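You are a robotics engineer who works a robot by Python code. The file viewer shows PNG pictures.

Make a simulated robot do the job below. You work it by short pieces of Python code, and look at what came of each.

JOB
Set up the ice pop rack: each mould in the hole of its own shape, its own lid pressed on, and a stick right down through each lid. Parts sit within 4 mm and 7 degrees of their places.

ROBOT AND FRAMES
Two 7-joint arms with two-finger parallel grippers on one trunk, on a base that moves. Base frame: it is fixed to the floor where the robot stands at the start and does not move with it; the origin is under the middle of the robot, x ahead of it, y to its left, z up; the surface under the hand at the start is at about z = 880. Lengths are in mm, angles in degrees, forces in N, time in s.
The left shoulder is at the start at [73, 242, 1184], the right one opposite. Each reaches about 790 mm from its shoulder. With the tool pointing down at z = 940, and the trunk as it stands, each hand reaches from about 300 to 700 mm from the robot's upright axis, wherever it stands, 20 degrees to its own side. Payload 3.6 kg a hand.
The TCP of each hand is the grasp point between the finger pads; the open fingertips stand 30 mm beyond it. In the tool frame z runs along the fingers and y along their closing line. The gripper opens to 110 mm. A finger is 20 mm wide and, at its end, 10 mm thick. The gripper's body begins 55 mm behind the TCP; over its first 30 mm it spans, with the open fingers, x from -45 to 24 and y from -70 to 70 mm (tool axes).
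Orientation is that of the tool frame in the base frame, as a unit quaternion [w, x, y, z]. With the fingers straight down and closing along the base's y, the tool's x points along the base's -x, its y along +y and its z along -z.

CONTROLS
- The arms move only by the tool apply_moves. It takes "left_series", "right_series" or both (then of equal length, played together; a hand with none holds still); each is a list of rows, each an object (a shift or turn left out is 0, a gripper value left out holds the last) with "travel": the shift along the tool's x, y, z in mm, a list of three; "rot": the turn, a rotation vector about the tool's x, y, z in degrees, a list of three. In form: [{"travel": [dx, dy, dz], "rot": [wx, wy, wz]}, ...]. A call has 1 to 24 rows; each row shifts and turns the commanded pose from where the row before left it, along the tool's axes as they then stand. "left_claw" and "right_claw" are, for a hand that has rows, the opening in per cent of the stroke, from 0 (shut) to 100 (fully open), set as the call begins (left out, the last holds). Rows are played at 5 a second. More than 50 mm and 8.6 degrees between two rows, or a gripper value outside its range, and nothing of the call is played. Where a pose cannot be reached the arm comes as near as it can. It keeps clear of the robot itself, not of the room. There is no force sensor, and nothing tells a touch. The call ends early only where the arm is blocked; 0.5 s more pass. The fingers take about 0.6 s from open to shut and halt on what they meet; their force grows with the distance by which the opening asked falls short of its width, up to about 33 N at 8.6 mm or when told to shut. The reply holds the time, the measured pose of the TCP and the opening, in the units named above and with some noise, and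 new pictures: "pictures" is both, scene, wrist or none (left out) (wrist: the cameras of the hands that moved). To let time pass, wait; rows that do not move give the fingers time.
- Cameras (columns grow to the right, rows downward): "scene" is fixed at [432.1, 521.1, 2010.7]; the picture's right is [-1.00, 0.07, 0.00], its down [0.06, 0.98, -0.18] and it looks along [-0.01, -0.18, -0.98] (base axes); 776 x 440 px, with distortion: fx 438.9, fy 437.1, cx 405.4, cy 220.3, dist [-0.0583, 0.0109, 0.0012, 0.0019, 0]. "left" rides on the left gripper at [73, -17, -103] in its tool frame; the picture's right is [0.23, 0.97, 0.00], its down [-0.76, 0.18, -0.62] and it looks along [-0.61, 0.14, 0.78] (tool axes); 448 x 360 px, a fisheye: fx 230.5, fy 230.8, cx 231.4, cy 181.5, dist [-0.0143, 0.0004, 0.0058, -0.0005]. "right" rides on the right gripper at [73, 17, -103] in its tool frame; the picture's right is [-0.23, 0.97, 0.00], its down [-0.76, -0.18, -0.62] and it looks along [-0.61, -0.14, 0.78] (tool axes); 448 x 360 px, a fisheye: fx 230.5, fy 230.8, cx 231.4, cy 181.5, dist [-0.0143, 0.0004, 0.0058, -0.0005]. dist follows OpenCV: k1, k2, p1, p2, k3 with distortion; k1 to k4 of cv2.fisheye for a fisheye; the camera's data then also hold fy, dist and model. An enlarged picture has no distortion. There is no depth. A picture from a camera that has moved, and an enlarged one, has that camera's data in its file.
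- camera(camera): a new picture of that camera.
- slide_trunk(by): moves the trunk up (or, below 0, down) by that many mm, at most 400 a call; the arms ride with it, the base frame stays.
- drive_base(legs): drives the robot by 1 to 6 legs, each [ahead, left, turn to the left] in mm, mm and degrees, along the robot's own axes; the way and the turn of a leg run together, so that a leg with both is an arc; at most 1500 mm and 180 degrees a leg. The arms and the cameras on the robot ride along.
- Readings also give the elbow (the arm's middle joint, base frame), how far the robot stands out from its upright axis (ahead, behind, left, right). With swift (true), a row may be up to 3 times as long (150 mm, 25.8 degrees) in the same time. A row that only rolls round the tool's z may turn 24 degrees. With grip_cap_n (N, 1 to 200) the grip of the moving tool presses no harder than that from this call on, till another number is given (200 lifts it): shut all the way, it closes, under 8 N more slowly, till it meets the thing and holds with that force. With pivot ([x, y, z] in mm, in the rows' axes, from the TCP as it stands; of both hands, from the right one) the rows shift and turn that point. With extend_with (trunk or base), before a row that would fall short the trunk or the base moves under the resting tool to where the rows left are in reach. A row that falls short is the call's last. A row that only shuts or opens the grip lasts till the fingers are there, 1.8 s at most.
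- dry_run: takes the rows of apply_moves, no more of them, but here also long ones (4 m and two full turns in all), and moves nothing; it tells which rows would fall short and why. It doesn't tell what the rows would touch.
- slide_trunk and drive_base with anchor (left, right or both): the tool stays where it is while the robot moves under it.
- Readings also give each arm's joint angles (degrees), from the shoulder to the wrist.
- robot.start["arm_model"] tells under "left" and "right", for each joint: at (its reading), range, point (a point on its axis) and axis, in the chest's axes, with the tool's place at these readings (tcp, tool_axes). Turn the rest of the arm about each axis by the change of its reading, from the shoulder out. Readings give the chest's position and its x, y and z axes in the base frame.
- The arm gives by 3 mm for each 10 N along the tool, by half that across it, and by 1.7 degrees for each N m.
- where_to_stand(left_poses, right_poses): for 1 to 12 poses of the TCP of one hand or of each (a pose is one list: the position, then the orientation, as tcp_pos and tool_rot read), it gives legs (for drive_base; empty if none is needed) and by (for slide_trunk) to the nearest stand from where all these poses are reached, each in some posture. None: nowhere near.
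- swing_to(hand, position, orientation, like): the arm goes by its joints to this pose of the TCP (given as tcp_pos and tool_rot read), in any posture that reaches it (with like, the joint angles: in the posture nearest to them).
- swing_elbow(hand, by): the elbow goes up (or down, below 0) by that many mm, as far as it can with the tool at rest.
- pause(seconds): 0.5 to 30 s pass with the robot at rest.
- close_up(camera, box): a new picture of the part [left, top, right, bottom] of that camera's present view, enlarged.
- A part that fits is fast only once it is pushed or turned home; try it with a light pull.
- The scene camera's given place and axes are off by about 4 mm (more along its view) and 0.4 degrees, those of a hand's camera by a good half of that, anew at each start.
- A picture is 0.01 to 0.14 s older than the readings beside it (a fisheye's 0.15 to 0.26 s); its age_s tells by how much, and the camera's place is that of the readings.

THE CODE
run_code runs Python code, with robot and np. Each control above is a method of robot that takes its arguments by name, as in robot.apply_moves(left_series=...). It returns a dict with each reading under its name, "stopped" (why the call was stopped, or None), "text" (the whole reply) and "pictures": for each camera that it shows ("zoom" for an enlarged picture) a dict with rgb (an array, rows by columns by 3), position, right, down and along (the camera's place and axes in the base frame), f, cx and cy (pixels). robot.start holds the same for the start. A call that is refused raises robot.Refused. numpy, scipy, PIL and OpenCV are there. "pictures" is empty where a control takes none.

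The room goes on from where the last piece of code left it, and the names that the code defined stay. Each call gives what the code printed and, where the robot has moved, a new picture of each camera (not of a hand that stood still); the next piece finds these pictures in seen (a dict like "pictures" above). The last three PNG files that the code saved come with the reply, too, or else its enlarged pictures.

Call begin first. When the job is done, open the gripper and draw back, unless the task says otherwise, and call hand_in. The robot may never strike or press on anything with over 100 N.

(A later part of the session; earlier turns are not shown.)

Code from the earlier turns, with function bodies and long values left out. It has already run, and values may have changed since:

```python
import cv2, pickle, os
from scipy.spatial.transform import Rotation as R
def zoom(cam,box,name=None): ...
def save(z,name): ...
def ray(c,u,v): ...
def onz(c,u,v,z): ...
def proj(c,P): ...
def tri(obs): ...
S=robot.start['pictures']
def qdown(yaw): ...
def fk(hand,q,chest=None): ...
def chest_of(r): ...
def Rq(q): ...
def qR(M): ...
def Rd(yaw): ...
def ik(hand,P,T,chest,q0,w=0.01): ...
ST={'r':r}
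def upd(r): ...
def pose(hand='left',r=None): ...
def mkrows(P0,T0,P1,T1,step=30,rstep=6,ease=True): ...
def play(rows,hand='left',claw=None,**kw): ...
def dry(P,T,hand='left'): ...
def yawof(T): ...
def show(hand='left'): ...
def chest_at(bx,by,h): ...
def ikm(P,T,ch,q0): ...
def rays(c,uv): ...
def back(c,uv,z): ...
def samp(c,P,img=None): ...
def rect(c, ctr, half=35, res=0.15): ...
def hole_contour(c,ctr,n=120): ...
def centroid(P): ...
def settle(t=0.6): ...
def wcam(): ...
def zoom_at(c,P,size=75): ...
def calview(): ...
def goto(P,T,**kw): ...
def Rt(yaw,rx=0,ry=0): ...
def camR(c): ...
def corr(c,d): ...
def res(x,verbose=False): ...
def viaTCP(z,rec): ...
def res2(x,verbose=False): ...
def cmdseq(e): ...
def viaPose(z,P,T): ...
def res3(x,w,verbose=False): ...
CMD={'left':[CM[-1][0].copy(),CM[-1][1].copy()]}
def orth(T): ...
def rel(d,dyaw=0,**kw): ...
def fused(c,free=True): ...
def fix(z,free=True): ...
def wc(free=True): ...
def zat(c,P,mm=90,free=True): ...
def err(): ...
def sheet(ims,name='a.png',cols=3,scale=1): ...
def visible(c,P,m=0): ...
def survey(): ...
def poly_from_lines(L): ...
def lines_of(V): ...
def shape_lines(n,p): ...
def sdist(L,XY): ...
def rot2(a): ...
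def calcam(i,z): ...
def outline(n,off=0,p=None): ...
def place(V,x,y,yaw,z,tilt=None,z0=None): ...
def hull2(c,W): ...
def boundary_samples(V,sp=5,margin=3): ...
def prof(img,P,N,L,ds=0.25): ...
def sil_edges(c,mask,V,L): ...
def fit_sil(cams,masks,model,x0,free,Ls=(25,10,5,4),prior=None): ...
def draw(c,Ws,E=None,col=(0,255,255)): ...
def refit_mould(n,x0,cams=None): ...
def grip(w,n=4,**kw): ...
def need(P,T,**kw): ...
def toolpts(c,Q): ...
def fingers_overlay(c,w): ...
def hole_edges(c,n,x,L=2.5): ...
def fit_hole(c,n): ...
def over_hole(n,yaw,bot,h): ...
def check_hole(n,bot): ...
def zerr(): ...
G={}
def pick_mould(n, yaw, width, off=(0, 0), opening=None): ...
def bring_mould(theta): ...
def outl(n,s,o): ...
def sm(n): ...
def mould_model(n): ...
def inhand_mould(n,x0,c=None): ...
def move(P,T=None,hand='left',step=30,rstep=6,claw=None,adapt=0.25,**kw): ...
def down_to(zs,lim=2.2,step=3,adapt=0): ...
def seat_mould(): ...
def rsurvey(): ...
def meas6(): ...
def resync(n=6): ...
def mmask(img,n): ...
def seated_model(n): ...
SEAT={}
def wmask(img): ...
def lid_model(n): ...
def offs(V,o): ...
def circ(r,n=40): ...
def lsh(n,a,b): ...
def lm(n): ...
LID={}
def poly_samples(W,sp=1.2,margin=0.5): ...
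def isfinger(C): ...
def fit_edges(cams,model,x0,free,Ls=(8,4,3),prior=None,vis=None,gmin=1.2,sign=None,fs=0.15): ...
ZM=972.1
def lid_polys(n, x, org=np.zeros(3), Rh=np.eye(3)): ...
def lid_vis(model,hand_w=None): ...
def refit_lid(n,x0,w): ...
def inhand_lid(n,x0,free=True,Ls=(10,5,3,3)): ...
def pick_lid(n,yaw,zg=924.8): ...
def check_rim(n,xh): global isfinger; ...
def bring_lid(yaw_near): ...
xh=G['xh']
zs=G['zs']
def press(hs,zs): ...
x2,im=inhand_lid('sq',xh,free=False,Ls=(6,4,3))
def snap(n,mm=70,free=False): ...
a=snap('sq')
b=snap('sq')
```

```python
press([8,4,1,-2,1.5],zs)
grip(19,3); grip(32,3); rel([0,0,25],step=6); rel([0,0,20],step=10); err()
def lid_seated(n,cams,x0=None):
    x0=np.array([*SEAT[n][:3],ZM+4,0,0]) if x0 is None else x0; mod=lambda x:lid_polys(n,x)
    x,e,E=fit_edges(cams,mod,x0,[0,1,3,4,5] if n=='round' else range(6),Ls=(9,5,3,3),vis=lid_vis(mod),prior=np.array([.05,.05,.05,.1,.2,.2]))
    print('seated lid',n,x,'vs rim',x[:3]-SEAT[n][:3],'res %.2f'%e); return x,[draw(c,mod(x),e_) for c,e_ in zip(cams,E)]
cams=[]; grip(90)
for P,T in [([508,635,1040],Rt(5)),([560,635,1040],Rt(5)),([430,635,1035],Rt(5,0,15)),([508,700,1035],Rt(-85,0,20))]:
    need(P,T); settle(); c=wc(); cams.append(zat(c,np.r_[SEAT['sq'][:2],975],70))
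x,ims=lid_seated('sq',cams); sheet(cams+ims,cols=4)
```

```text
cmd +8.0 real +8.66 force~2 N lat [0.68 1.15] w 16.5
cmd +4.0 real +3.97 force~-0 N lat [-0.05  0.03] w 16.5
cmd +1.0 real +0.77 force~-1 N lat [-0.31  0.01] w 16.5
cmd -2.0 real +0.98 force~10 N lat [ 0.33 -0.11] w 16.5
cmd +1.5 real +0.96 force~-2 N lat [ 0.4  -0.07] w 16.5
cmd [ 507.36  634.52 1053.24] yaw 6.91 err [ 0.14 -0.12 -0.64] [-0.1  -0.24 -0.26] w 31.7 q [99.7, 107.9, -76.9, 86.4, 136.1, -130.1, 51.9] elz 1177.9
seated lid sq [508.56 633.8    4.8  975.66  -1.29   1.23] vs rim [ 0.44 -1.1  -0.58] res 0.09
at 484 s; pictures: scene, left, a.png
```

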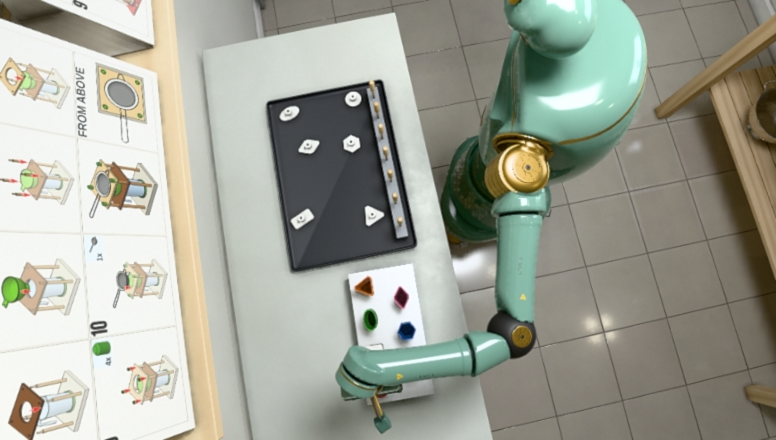

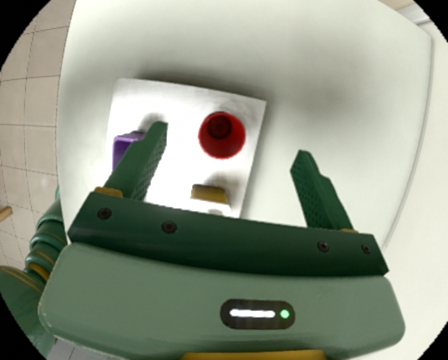

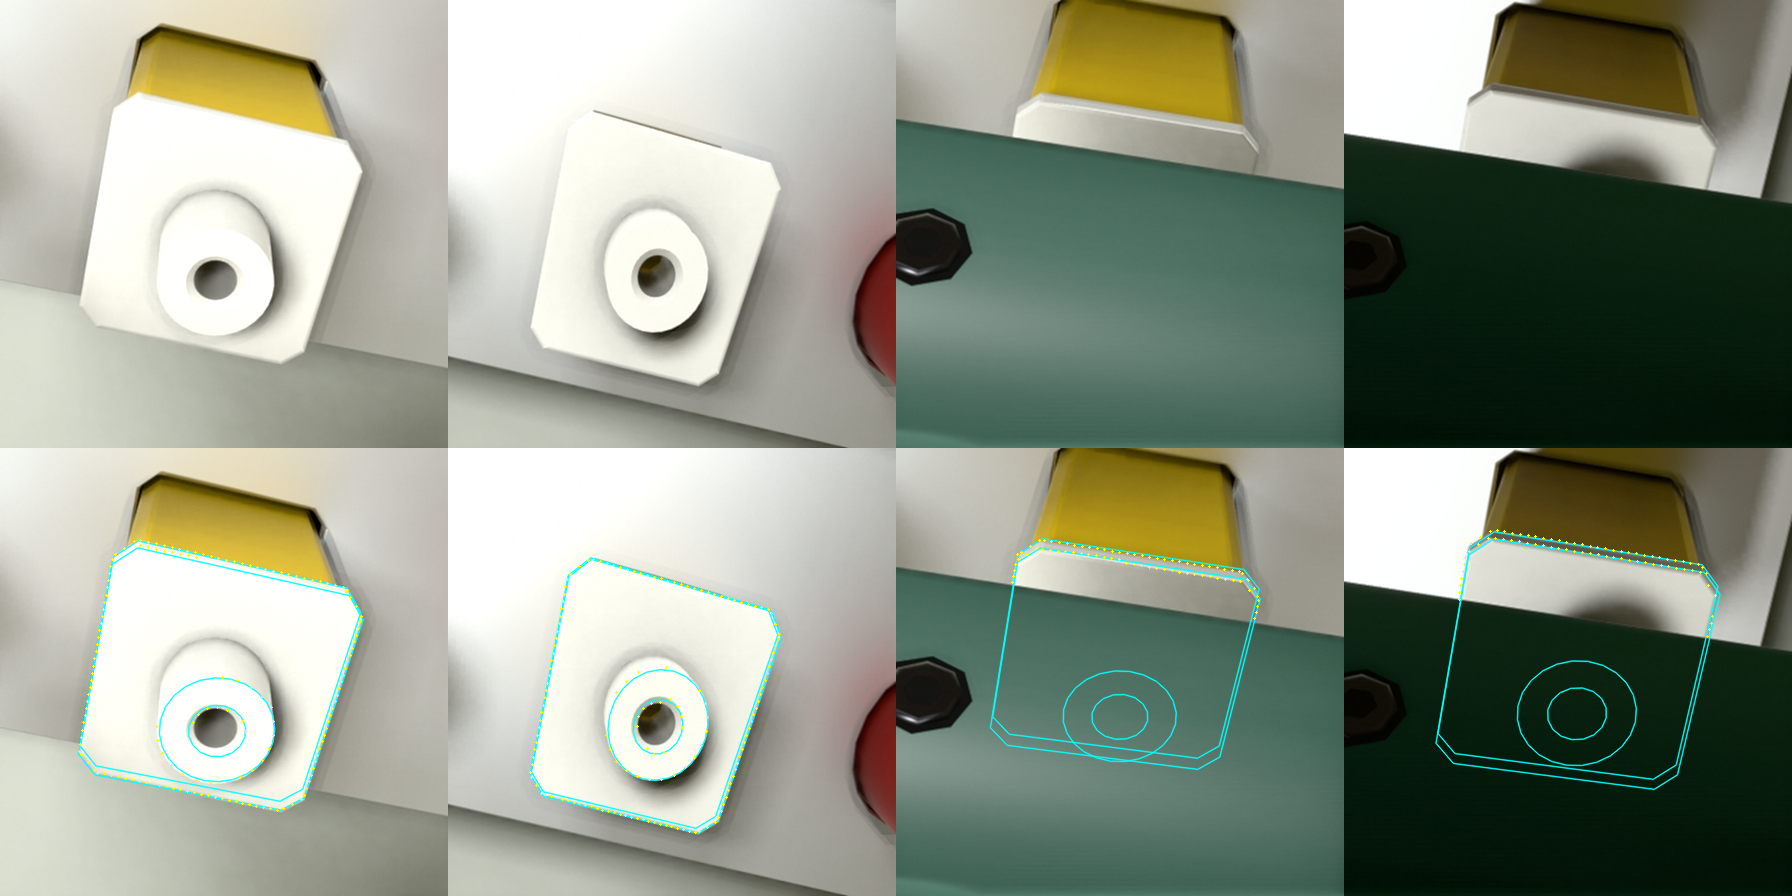

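```python
need([508,660,1060],-40); need([530,450,1060],0)
S0=[np.array([480.5,-35.5])+(np.array([429.8,326.5])-np.array([480.5,-35.5]))*i/6 for i in range(7)]
SV=[]
def ssurvey():
    settle(); c=wc(); rec={'full':c}
    for i,p in enumerate(S0):
        P=np.r_[p,945]
        if visible(c,P): rec[i]=zat(c,P,100)
    SV.append(rec); err(); print(list(rec))
for P,y in [([500,330,1050],20),([500,200,1050],0),([510,60,1050],-20)]:
    need(P,y); ssurvey()
sheet([SV[0][k] for k in SV[0] if k!='full'][-3:]+[SV[1][k] for k in SV[1] if k!='full'][-5:]+[SV[2][k] for k in SV[2] if k!='full'][:4],cols=4)
```

```text
cmd [ 499.73  329.59 1049.95] yaw 20.00 err [-0.53 -0.89 -0.25] [-0.02  0.11 -0.3 ] w 90.0 q [82.5, 86.1, -57.0, 127.1, 146.3, -130.4, 128.5] elz 1170.3
['full', 6]
cmd [ 499.74  200.16 1050.12] yaw -0.00 err [-1.44  0.74  0.38] [ 0.    0.   -0.34] w 90.0 q [93.0, 61.2, -65.9, 125.6, 149.0, -135.8, 135.3] elz 1152.6
['full', 1, 2, 3, 4, 5, 6]
cmd [ 509.6    59.78 1050.01] yaw -20.00 err [-1.9  -0.78  0.09] [ 0.04  0.23 -0.17] w 90.0 q [95.0, 34.2, -70.5, 109.0, 144.0, -137.0, 125.9] elz 1155.0
['full', 0, 1, 2, 3, 4]
at 497 s; pictures: scene, left, a.png
```

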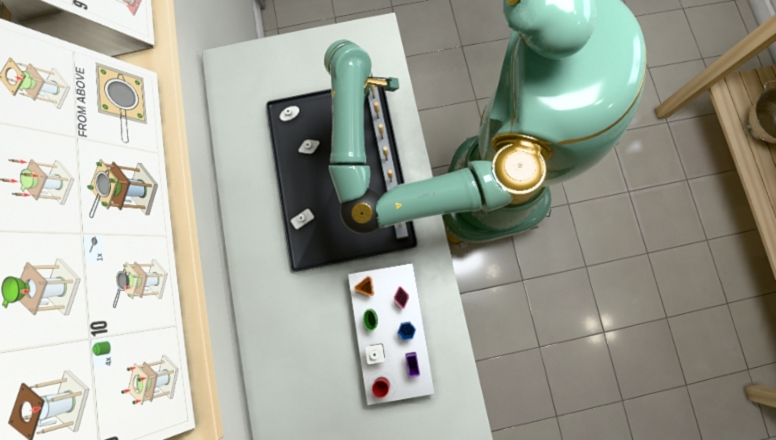

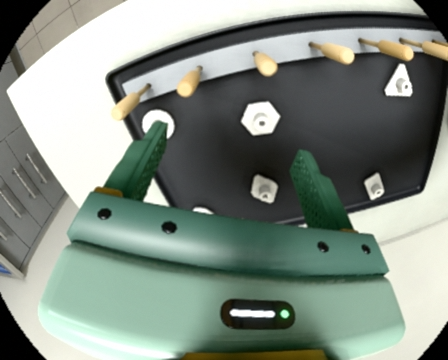

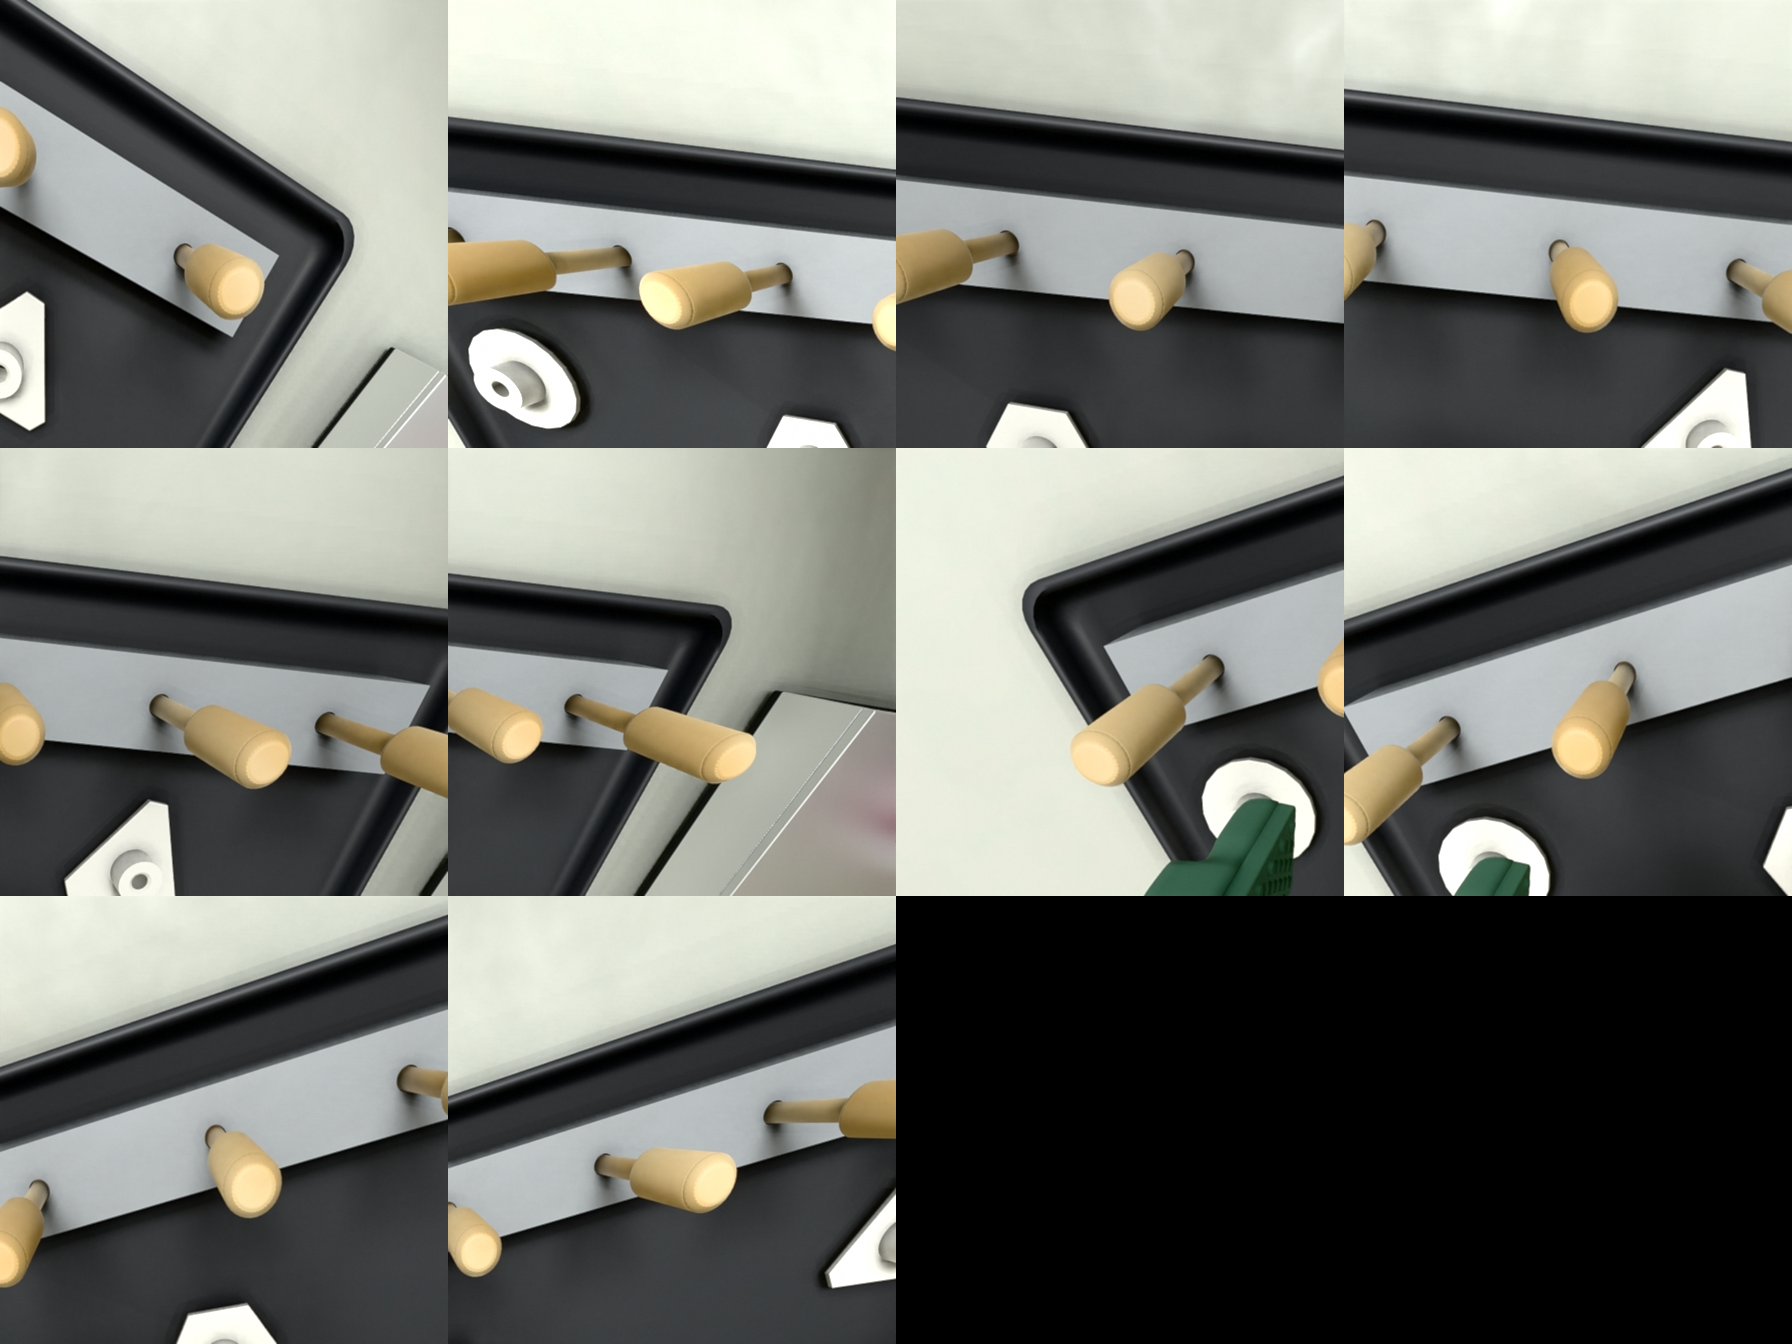

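```python
print('top3',tri([(SV[1][3],1132-896,299),(SV[2][3],714-448,1179-896)]))
print('hole3',tri([(SV[1][3],1184-896,261),(SV[2][3],604-448,1166-896)]))
print('top2',tri([(SV[1][2],659-448,298),(SV[2][2],254,1186-896)]))
print('hole2',tri([(SV[1][2],784-448,273),(SV[2][2],216,1138-896)]))
print('top6',tri([(SV[1][6],736-448,759-448),(SV[0][6],240,289)]))
print('hole6',tri([(SV[1][6],574-448,705-448),(SV[0][6],184,256)]))
print('top0',onz(SV[2][0],1095-896,759-448,980),'hole0',onz(SV[2][0],1213-896,668-448,908))
```

```text
top3 (array([452.2 , 149.94, 997.21]), [0.5718024419211868, 0.5718024419211767])
hole3 (array([453.42, 150.35, 912.46]), [0.1732844233168763, 0.1732844233166435])
top2 (array([460.48,  90.38, 997.04]), [0.06628948412135385, 0.0662894841214401])
hole2 (array([461.46,  90.54, 910.7 ]), [0.12027217208380621, 0.12027217208398613])
top6 (array([428.89, 328.33, 998.86]), [0.23624336165261045, 0.23624336165272306])
hole6 (array([429.59, 328.5 , 915.47]), [0.1539328190212858, 0.15393281902127287])
top0 [481.14 -39.66 980.  ] hole0 [478.66 -31.48 908.  ]
at 497 s; pictures: none, as the robot has not moved
```

```python
need([580,60,1080],0); 
for rx in (45,-45):
    T=Rt(0,rx,0); print(rx,T[:,2],dry([580,100,1100],T))
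```

```text
45 [ 0.   -0.71 -0.71] every row is in reach
-45 [ 0.    0.71 -0.71] left hand would fall short: row 4 (row 4: joint 5 at its end (1 is at the shoulder); short by 12.0 mm and 13.0 degrees; another posture of the arm reaches the last pose; with extend_with the robot looks for a place from which the rows are in reach)
at 498 s; pictures: scene, left
```

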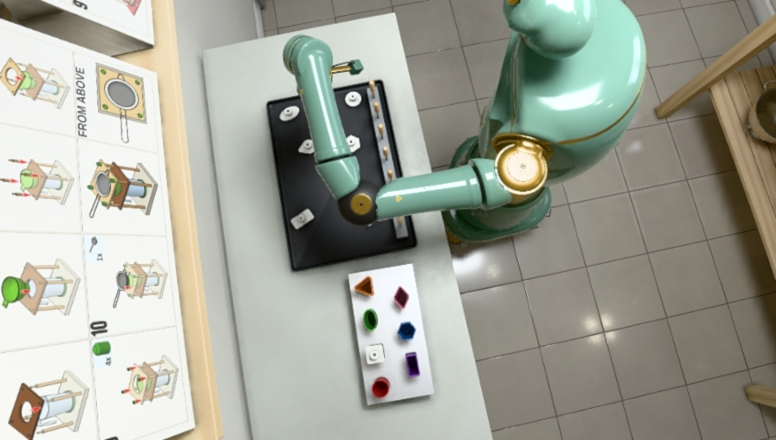

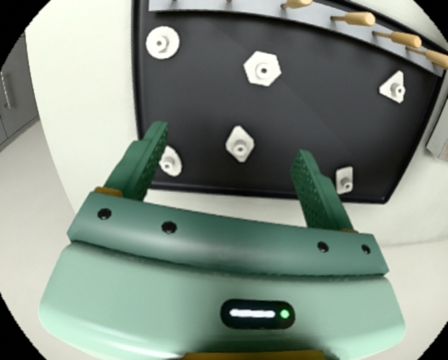

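```python
need([600,300,1090],0); need([600,560,1110],0)
if goto([600,560,1130],Rt(0,60,0)):
    settle(); err(); c=wc(); u,v=proj(S['scene'],toolpts(c,[20,0,-70]))[0]
    z=zoom('scene',[int(u-90),int(v-52),int(u+90),int(v+52)])
    ims=draw(z,[toolpts(c,[[24,-70,-55],[24,-70,-85],[-45,-70,-85],[-45,-70,-55]]),toolpts(c,[[73,-17,-103],[73,-17,-55],[73,-17,0],[0,-17,0],[0,-17,-103]])])
    save(cv2.resize(ims,None,fx=2,fy=2,interpolation=cv2.INTER_CUBIC),'a.png')
```

```text
skip [600, 560, 1130] left hand would fall short: row 2, 3, 4, 5 (row 2: joint 5 at its end (1 is at the shoulder); short by 2.0 mm and 4.0 degrees; no clear posture reaches the last pose from here; it does with the base 71.0 mm ahead and 71.0 to the left; it does with the tool turned by [21.0, -11.0, 18.0] degrees about the base axes; with extend_with the robot looks for a place from which the rows are in reach)
at 504 s; pictures: scene, left
```

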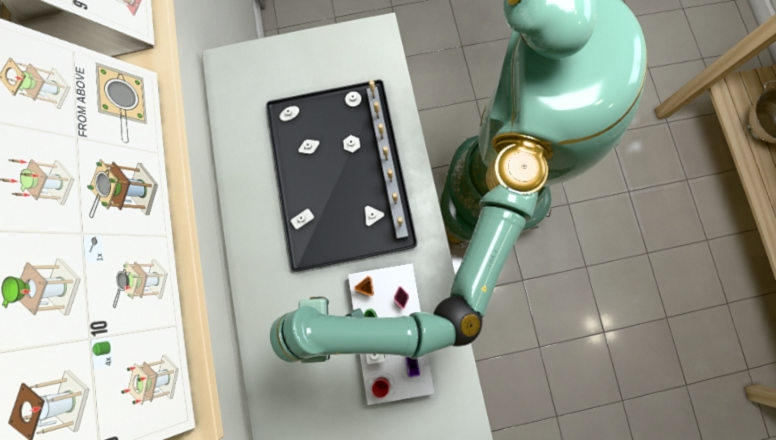

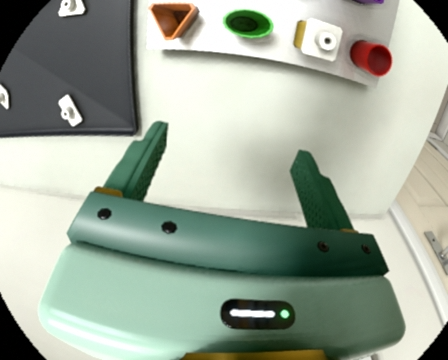

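```python
need([640,450,1110],-90)
T=R.from_euler('y',-70,degrees=True).as_matrix()@Rd(-90); print(T[:,2])
if goto([720,450,1150],T):
    settle(); err(); c=wc(); u,v=proj(S['scene'],toolpts(c,[20,0,-70]))[0]
    z=zoom('scene',[int(u-100),int(v-57),int(u+100),int(v+57)])
    ims=draw(z,[toolpts(c,[[24,0,-55],[24,0,-85],[-45,0,-85],[-45,0,-55]]),toolpts(c,[[73,-17,-103],[73,-17,-55],[73,-17,0],[0,-17,0],[0,-17,-103]])])
    save(cv2.resize(ims,None,fx=2,fy=2,interpolation=cv2.INTER_CUBIC),'a.png')
```

```text
[ 0.94  0.   -0.34]
cmd [ 719.99  449.83 1149.86] yaw -90.00 err [ 0.11 -0.93  0.34] [-0.29  0.04 -0.3 ] w 90.0 q [77.0, 97.7, -62.5, 110.3, 54.9, -47.0, -20.8] elz 1191.1
at 511 s; pictures: scene, left, a.png
```

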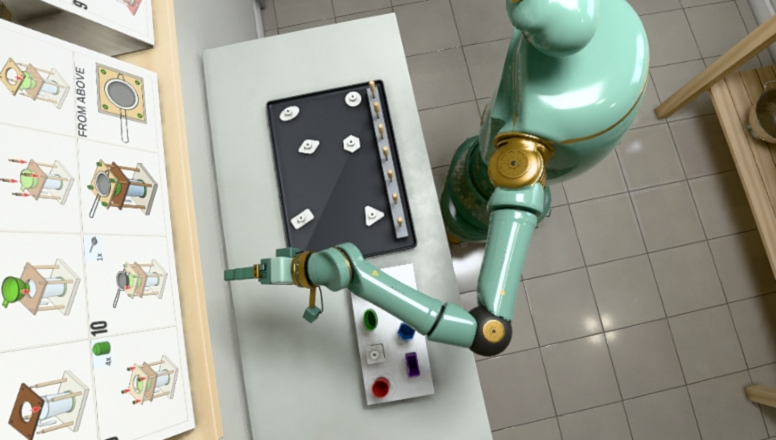

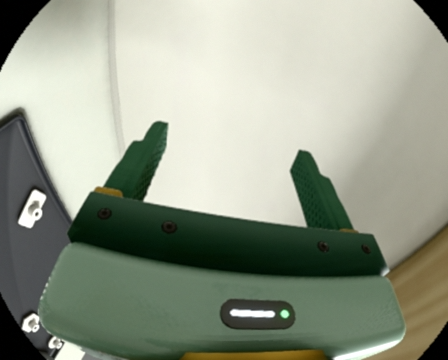

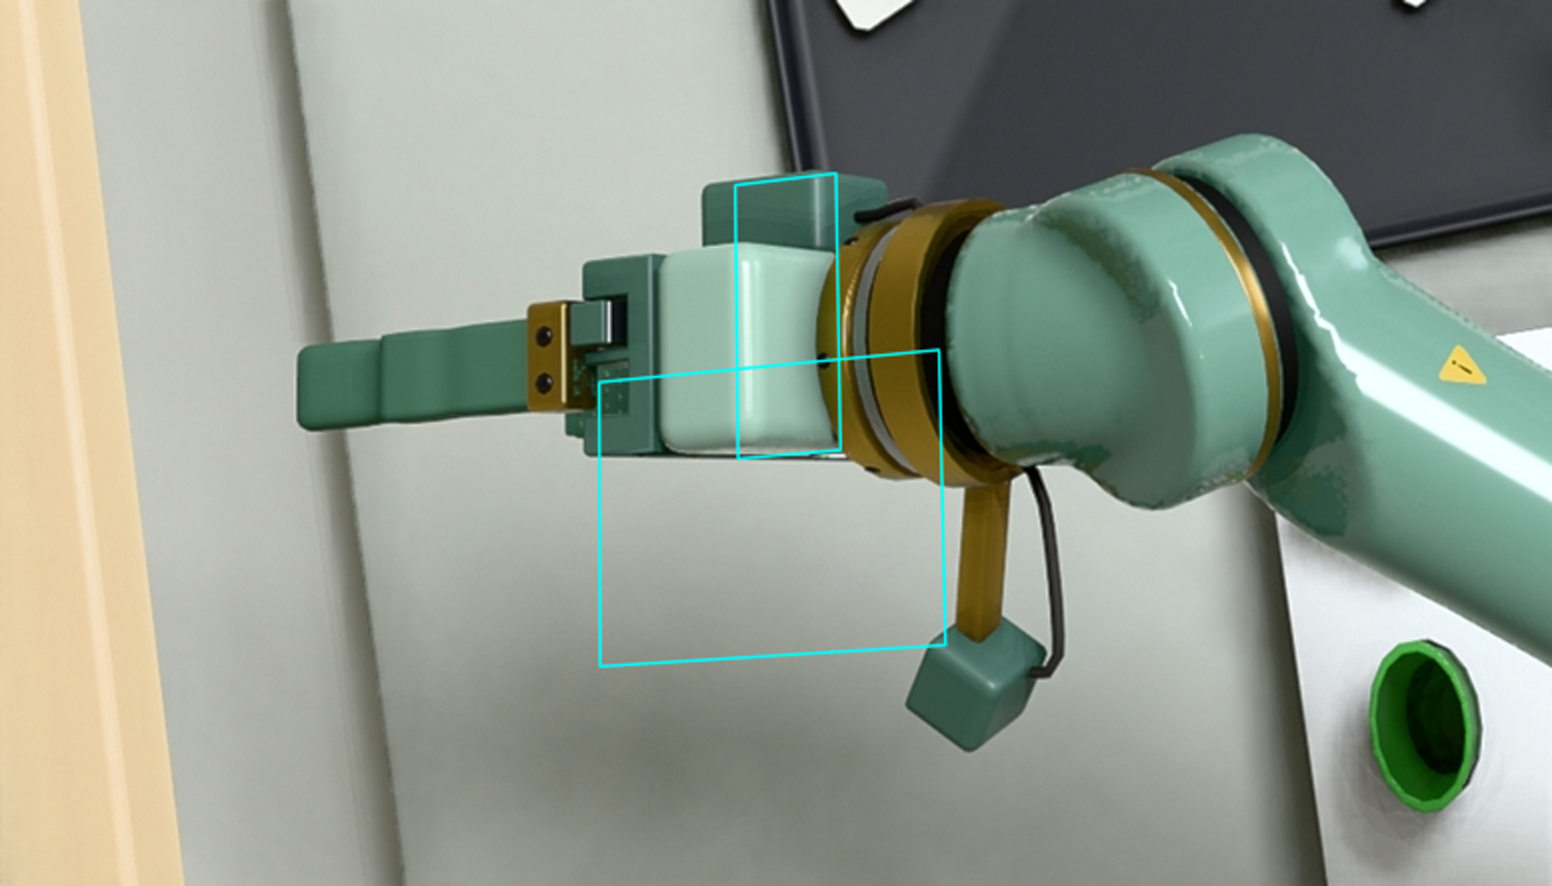

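```python
need([640,450,1110],-90); need([640,400,1060],-30); err()
ZM=972.4
def align_lid(hs=(20,17,17),gain=(0.7,0.5,0.4)):
    n,xh=G['n'],G['xh']; ideal=[CMD['left'][0][:2]+G['d']]; dths=[yawof(CMD['left'][1])+G['dth']]
    for h in hs:
        move(np.r_[np.mean(ideal,0),G['zs']+h],float(np.mean(dths)),step=4,adapt=0)
        d,dth,im=check_rim(n,xh); ideal.append(CMD['left'][0][:2]+d); dths.append(yawof(CMD['left'][1])+dth)
    G['ims'].append(im); G['xy']=np.mean(ideal,0); G['yaw']=float(np.mean(dths)); print('ideal',G['xy'],'sd',np.std(ideal,0),'yaw',G['yaw'])
def put_lid():
    n,zs=G['n'],G['zs']
    move(np.r_[G['xy'],zs+9],G['yaw'],step=3,adapt=0)
    if not down_to([zs+6,zs+4,zs+2.5],lim=2.0,step=2): raise RuntimeError('plug did not enter')
    r_=press([0,-2,-4,-6,-8],zs)
    press([-3,1,6,13],zs); G['ims'].append(snap(n))
def finish_lid():
    n,zs=G['n'],G['zs']
    press([7,3,0,-3,1],zs); grip(19,3); grip(32,3); rel([0,0,25],step=6); rel([0,0,20],step=10)
    settle(); c=wc(); G['after']=zat(c,np.r_[SEAT[n][:2],975],70)
pick_lid('rect',-40); bring_lid(20); align_lid(); sheet(G['ims'],cols=4)
```

```text
cmd [ 639.92  399.97 1060.13] yaw -30.00 err [-0.12  0.03  0.27] [-0.14 -0.08 -0.13] w 90.0 q [92.1, 74.7, -68.8, 88.1, 136.3, -132.2, 51.0] elz 1176.9
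refit lid rect [682.92 288.83 -58.62] d [-0.51 -0.9   0.31] res 0.04 162
defl [-0.19  0.1   0.44]
cmd [683.02 289.14 924.95] yaw -40.00 err [ 0.18 -0.34  0.05] [ 0.19  0.18 -0.13] w 16.0 q [75.0, 55.7, -64.1, 79.4, 113.7, -114.4, 37.8] elz 1107.7
inhand lid rect [ -1.09  -0.3  -18.99 -29.52  -0.83  -0.41] res 0.07 136
expected dz -31.826507416339155
cmd [ 424.82  666.99 1029.95] yaw 24.36 err [ 0.98  0.71 -0.35] [ 0.22  0.05 -0.01] w 16.0 q [99.1, 122.6, -81.0, 94.2, 133.0, -122.6, 58.2] elz 1174.7
rim rect [423.62 665.32   5.43] vs SEAT [-0.09 -0.63  0.06] n 96 res 0.04 need [-0.86 -1.55] dyaw 0.08 fused-cmd [ 0.55  0.55 -0.09]
rim rect [423.51 665.39   5.49] vs SEAT [-0.2  -0.56  0.12] n 76 res 0.03 need [-0.4   0.03] dyaw 0.10 fused-cmd [ 0.84  0.59 -0.7 ]
rim rect [423.91 664.99   5.53] vs SEAT [ 0.2  -0.96  0.16] n 73 res 0.03 need [ 0.18 -0.13] dyaw 0.15 fused-cmd [ 0.84  0.31 -0.28]
rim rect [423.91 664.98   5.58] vs SEAT [ 0.2  -0.97  0.22] n 74 res 0.04 need [ 0.16 -0.12] dyaw 0.18 fused-cmd [ 0.8   0.34 -0.28]
ideal [423.86 665.39] sd [0.17 0.08] yaw 24.583090529659568
at 542 s; pictures: scene, left, a.png
```

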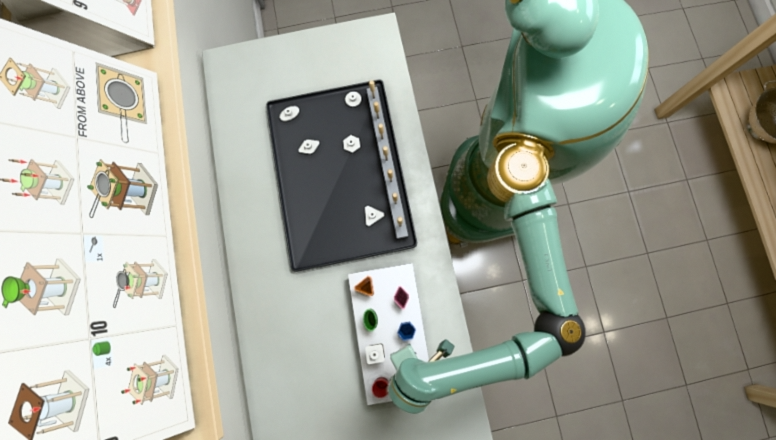

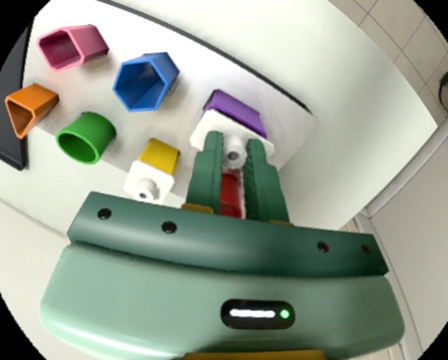

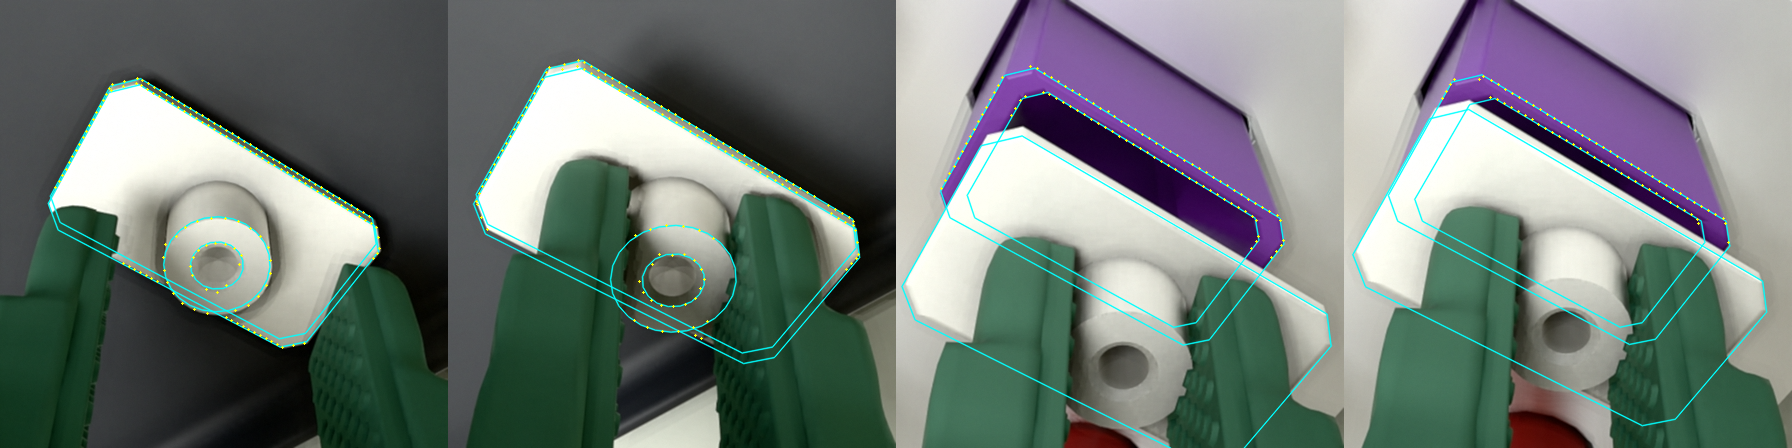

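```python
def lid_polys(n,x,org=np.zeros(3),Rh=np.eye(3)):
    Vp=LID[n]*(1+x[6]/20) if len(x)>6 else LID[n]
    return [org+place(V,x[0],x[1],x[2],x[3]+dz,x[4:6],x[3])@Rh.T for V,dz in ((Vp,0),(Vp,-3),(circ(8.95,24),14.1),(circ(4.45,16),14.1))]
def inhand_lid(n,x0,free=True,Ls=(10,5,3,3)):
    settle(); c=wc(free); Rh=c['T']@Rd(0).T; x0=np.r_[x0,0,0,0][:7]
    z=zat(c,c['P']+Rh@np.array([x0[0],x0[1],x0[3]+2]),70,free); mod=lambda x:lid_polys(n,x,z['P'],Rh); G['zin']=z
    x,e,E=fit_edges([z],mod,x0,[0,1,4,5,6] if n=='round' else [0,1,2,4,5,6],Ls=Ls,vis=lid_vis(mod,17),sign=[-1,-1,0,0] if free else None,prior=np.array([.05,.05,.05,1.0,.3,.3,.1]))
    print('inhand lid',n,x,'res %.2f'%e,len(E[0])); LID[n]=LID[n]*(1+x[6]/20); return x[:6],draw(z,lid_polys(n,x[:6],z['P'],Rh),E[0])
rel([0,0,35],step=10); need([600,300,1055],0); need([620,250,1000],0)
xh,im=inhand_lid('rect',[0,0,-18.8,-31.8]); G['xh']=xh; G['ims']=[im]
bring_lid(20); align_lid(); sheet(G['ims'],cols=3,scale=1.3)
```

```text
inhand lid rect [ -0.11  -0.14 -19.04 -31.8    1.04   1.42   0.14] res 0.06 122
cmd [ 423.78  666.27 1032.25] yaw 24.41 err [-0.48  0.43 -0.55] [-0.22 -0.05 -0.29] w 16.0 q [99.6, 122.8, -81.0, 94.5, 133.4, -123.3, 58.6] elz 1175.0
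rim rect [423.39 665.26   5.32] vs SEAT [-0.32 -0.69 -0.05] n 87 res 0.05 need [-0.37 -1.  ] dyaw 0.07 fused-cmd [0.01 0.21 0.05]
rim rect [423.07 665.35   5.43] vs SEAT [-0.64 -0.6   0.06] n 75 res 0.03 need [-0.24  0.13] dyaw 0.17 fused-cmd [-0.07  0.2  -0.43]
rim rect [423.06 665.29   5.52] vs SEAT [-0.65 -0.66  0.15] n 74 res 0.04 need [-0.73 -0.85] dyaw 0.20 fused-cmd [ 0.54  1.04 -0.17]
rim rect [423.56 665.17   5.58] vs SEAT [-0.15 -0.78  0.22] n 74 res 0.03 need [-0.86  0.2 ] dyaw 0.21 fused-cmd [ 1.39  0.15 -0.31]
ideal [422.83 665.1 ] sd [0.49 0.36] yaw 24.681789407519325
at 561 s; pictures: scene, a.png
```

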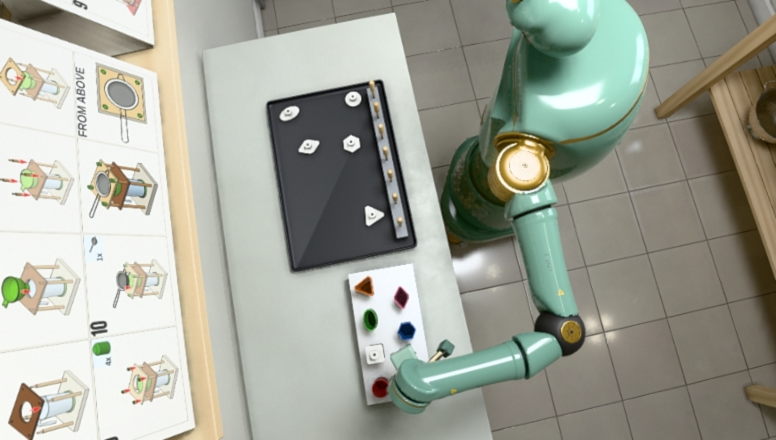

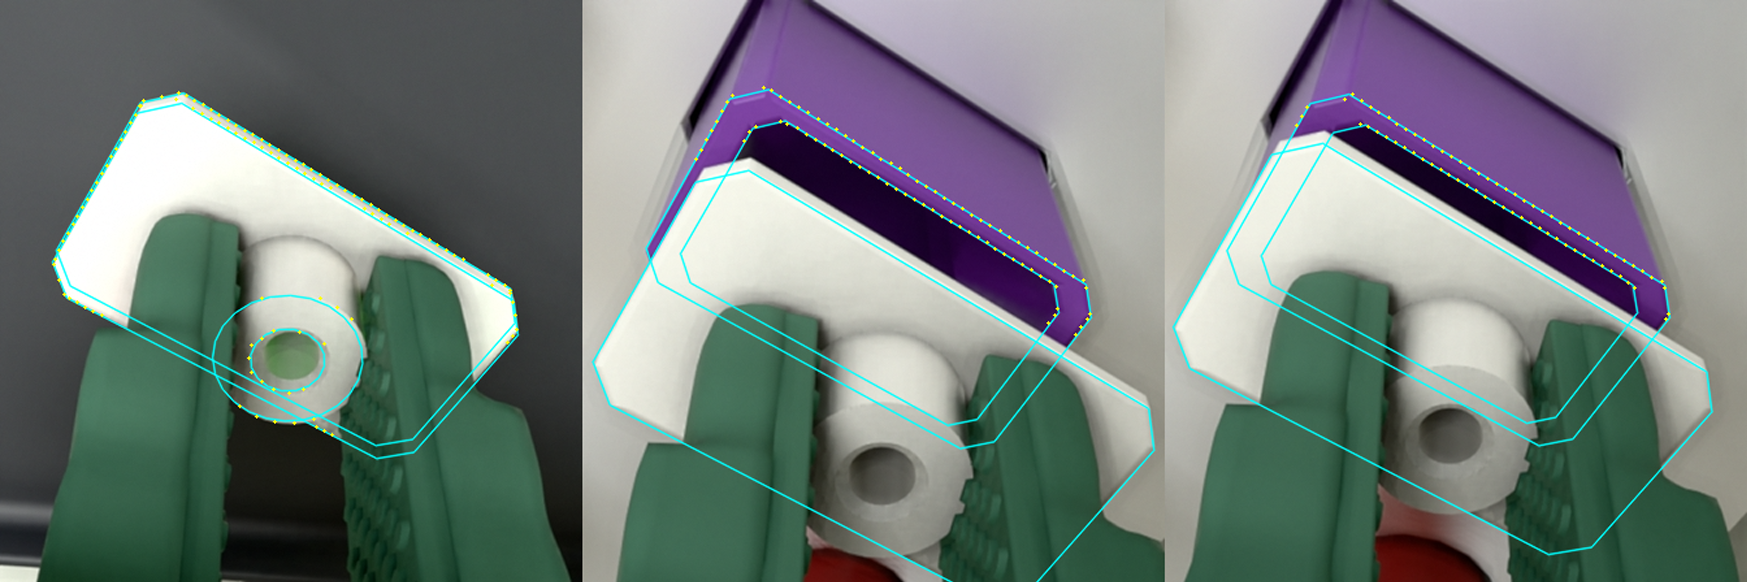

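```python
G['xy']=np.array([423.1,665.15]); put_lid(); sheet(G['ims'][-1:],scale=1.5)
```

```text
z 1013.1999999999999 defl [ 1.55 -0.04  0.1 ]
z 1011.1999999999999 defl [1.4  1.97 1.21]
z 1009.6999999999999 defl [ 0.94  0.29 -0.23]
cmd +0.0 real +0.11 force~0 N lat [0.64 1.08] w 16.0
cmd -2.0 real -0.10 force~6 N lat [0.53 0.99] w 16.0
cmd -4.0 real -0.07 force~13 N lat [0.37 0.76] w 16.0
cmd -6.0 real +0.84 force~23 N lat [0.48 1.22] w 16.0
cmd -8.0 real +0.84 force~29 N lat [0.37 1.12] w 16.0
cmd -3.0 real +0.83 force~13 N lat [0.56 1.16] w 16.0
cmd +1.0 real +1.14 force~0 N lat [1.24 0.71] w 16.0
cmd +6.0 real +7.30 force~4 N lat [0.84 0.02] w 16.0
cmd +13.0 real +14.23 force~4 N lat [2.24 1.2 ] w 16.0
at 574 s; pictures: scene, left, a.png
```

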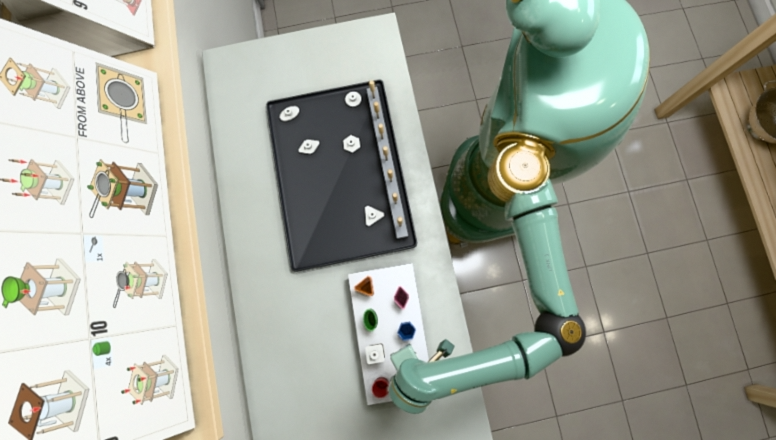

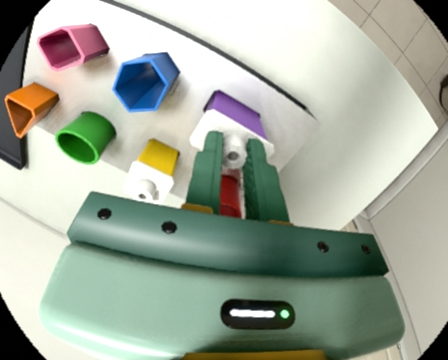

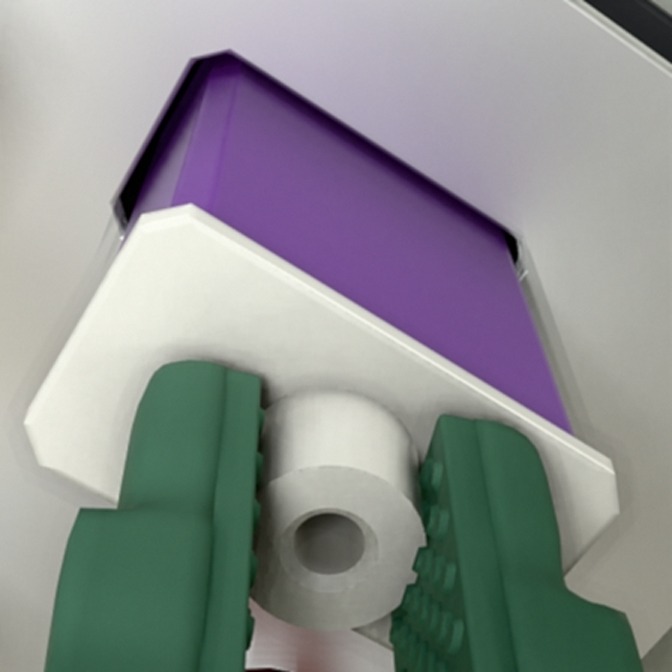

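```python
finish_lid(); a=G['after']; need([560,400,1055],0)
pick_lid('dia',-50); rel([0,0,99]); need([580,350,1055],-10); bring_lid(24); align_lid(); sheet([a]+G['ims'],cols=3)
```

```text
cmd +7.0 real +7.83 force~3 N lat [0.75 0.81] w 16.0
cmd +3.0 real +4.39 force~5 N lat [1.32 0.62] w 16.0
cmd +0.0 real +1.17 force~4 N lat [1.71 0.39] w 15.9
cmd -3.0 real +0.63 force~12 N lat [1.99 0.16] w 15.9
cmd +1.0 real +1.08 force~0 N lat [1.5  0.18] w 15.9
refit lid dia [659.99  91.12 -69.33] d [-0.34  0.04  0.04] res 0.18 159
defl [-0.53  0.56 -0.52]
cmd [659.91  91.29 924.63] yaw -50.00 err [-0.51  0.51  0.07] [0.  0.  0.1] w 16.1 q [74.7, 28.7, -57.8, 75.1, 109.5, -128.0, 52.9] elz 1068.9
inhand lid dia [  0.26   0.25 -19.29 -31.46   0.25   0.72   0.31] res 0.06 88
expected dz -31.461833750435176
cmd [ 438.01  509.76 1031.69] yaw 24.11 err [ 0.89  0.94 -0.49] [-0.14  0.09  0.02] w 16.1 q [94.0, 119.7, -77.6, 122.8, 136.0, -117.3, 87.0] elz 1190.0
rim dia [438.49 510.31   4.48] vs SEAT [ 0.48  0.26 -0.34] n 69 res 0.10 need [0.17 0.07] dyaw -0.34 fused-cmd [ 0.19  0.18 -0.24]
rim dia [438.75 509.81   4.35] vs SEAT [ 0.75 -0.23 -0.46] n 64 res 0.06 need [-0.27  0.17] dyaw -0.06 fused-cmd [ 0.73 -0.5  -0.36]
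rim dia [438.28 510.1    4.67] vs SEAT [ 0.28  0.06 -0.15] n 57 res 0.03 need [0.37 0.28] dyaw 0.29 fused-cmd [-0.23 -0.41  0.24]
rim dia [438.36 510.15   4.7 ] vs SEAT [ 0.35  0.1  -0.11] n 56 res 0.03 need [0.4  0.29] dyaw 0.28 fused-cmd [-0.31 -0.46  0.23]
ideal [438.27 510.07] sd [0.25 0.18] yaw 23.899913574534782
at 616 s; pictures: scene, left, a.png
```

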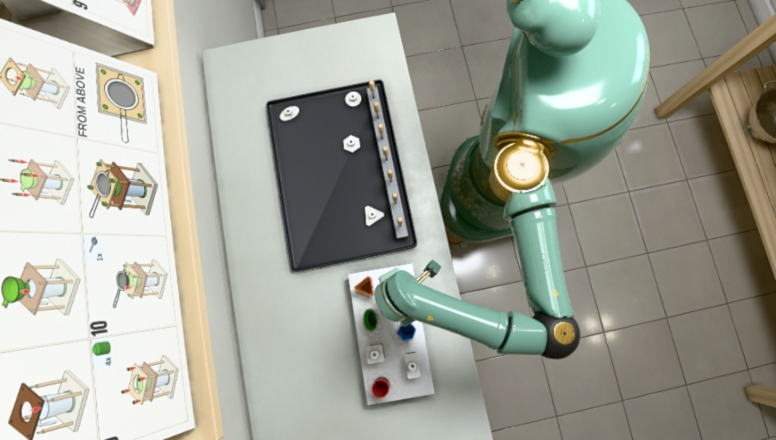

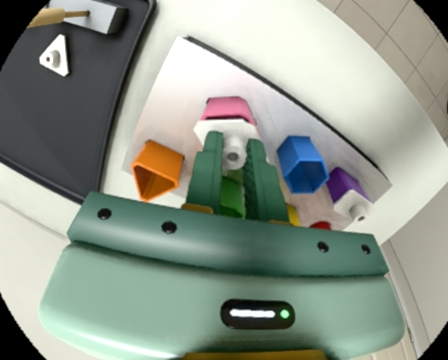

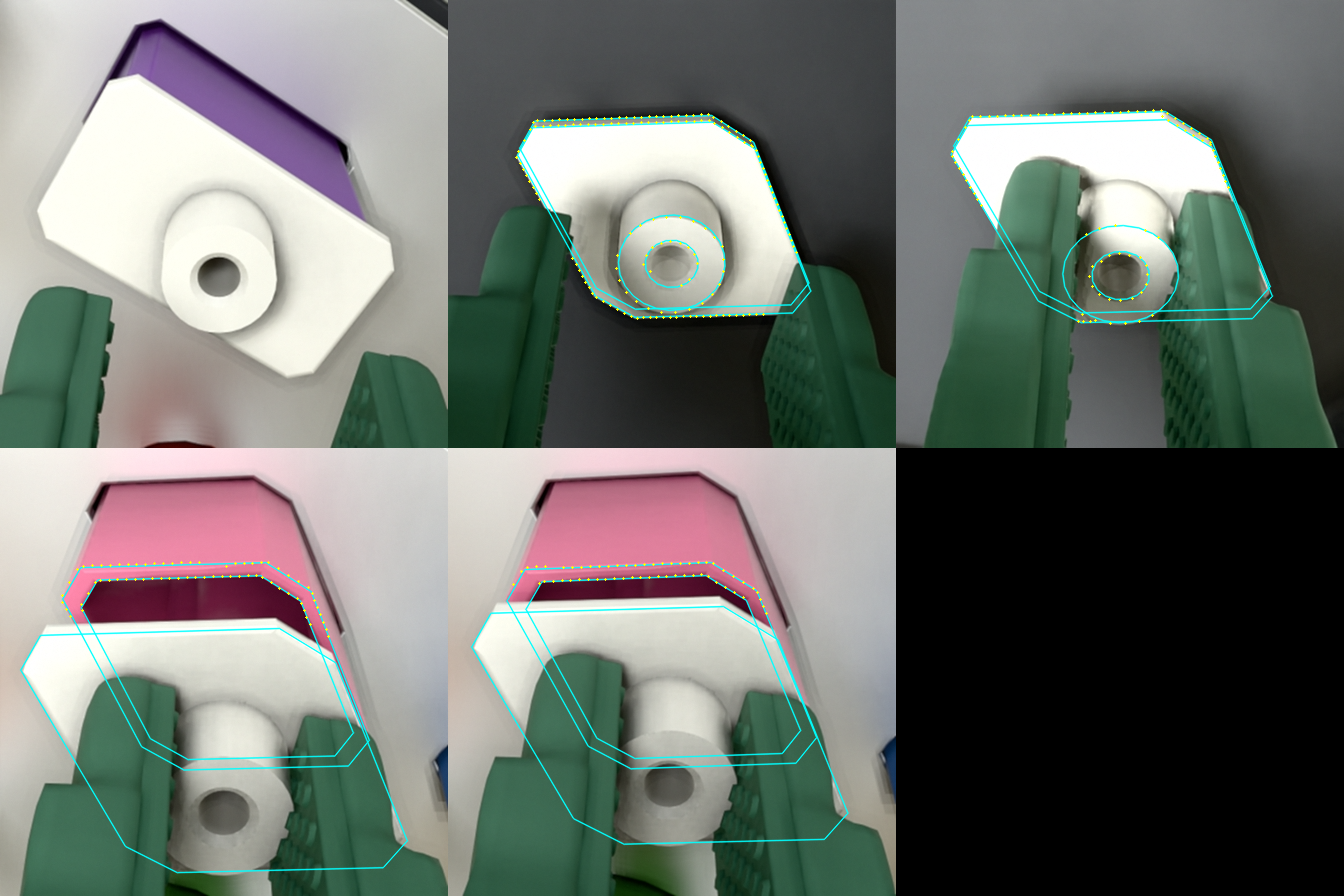

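```python
put_lid(); sheet(G['ims'][-1:],scale=1.5)
```

```text
z 1012.8618337504352 defl [-0.34 -0.63 -0.69]
z 1010.8618337504352 defl [-0.65 -0.81 -0.77]
z 1009.3618337504352 defl [ 0.27  0.86 -0.29]
cmd +0.0 real +0.70 force~2 N lat [-0.79 -0.35] w 16.1
cmd -2.0 real +0.62 force~9 N lat [-0.82 -0.39] w 16.1
cmd -4.0 real +0.81 force~16 N lat [-0.6 -0.7] w 16.1
cmd -6.0 real +0.80 force~23 N lat [-0.67 -0.8 ] w 16.1
cmd -8.0 real +0.75 force~29 N lat [-0.65 -1.02] w 16.1
cmd -3.0 real +0.74 force~12 N lat [-0.45 -0.98] w 16.0
cmd +1.0 real +1.30 force~1 N lat [-0.06 -0.99] w 16.0
cmd +6.0 real +5.54 force~-2 N lat [0.99 1.05] w 16.0
cmd +13.0 real +11.83 force~-4 N lat [0.4  0.03] w 16.0
at 629 s; pictures: scene, left, a.png
```

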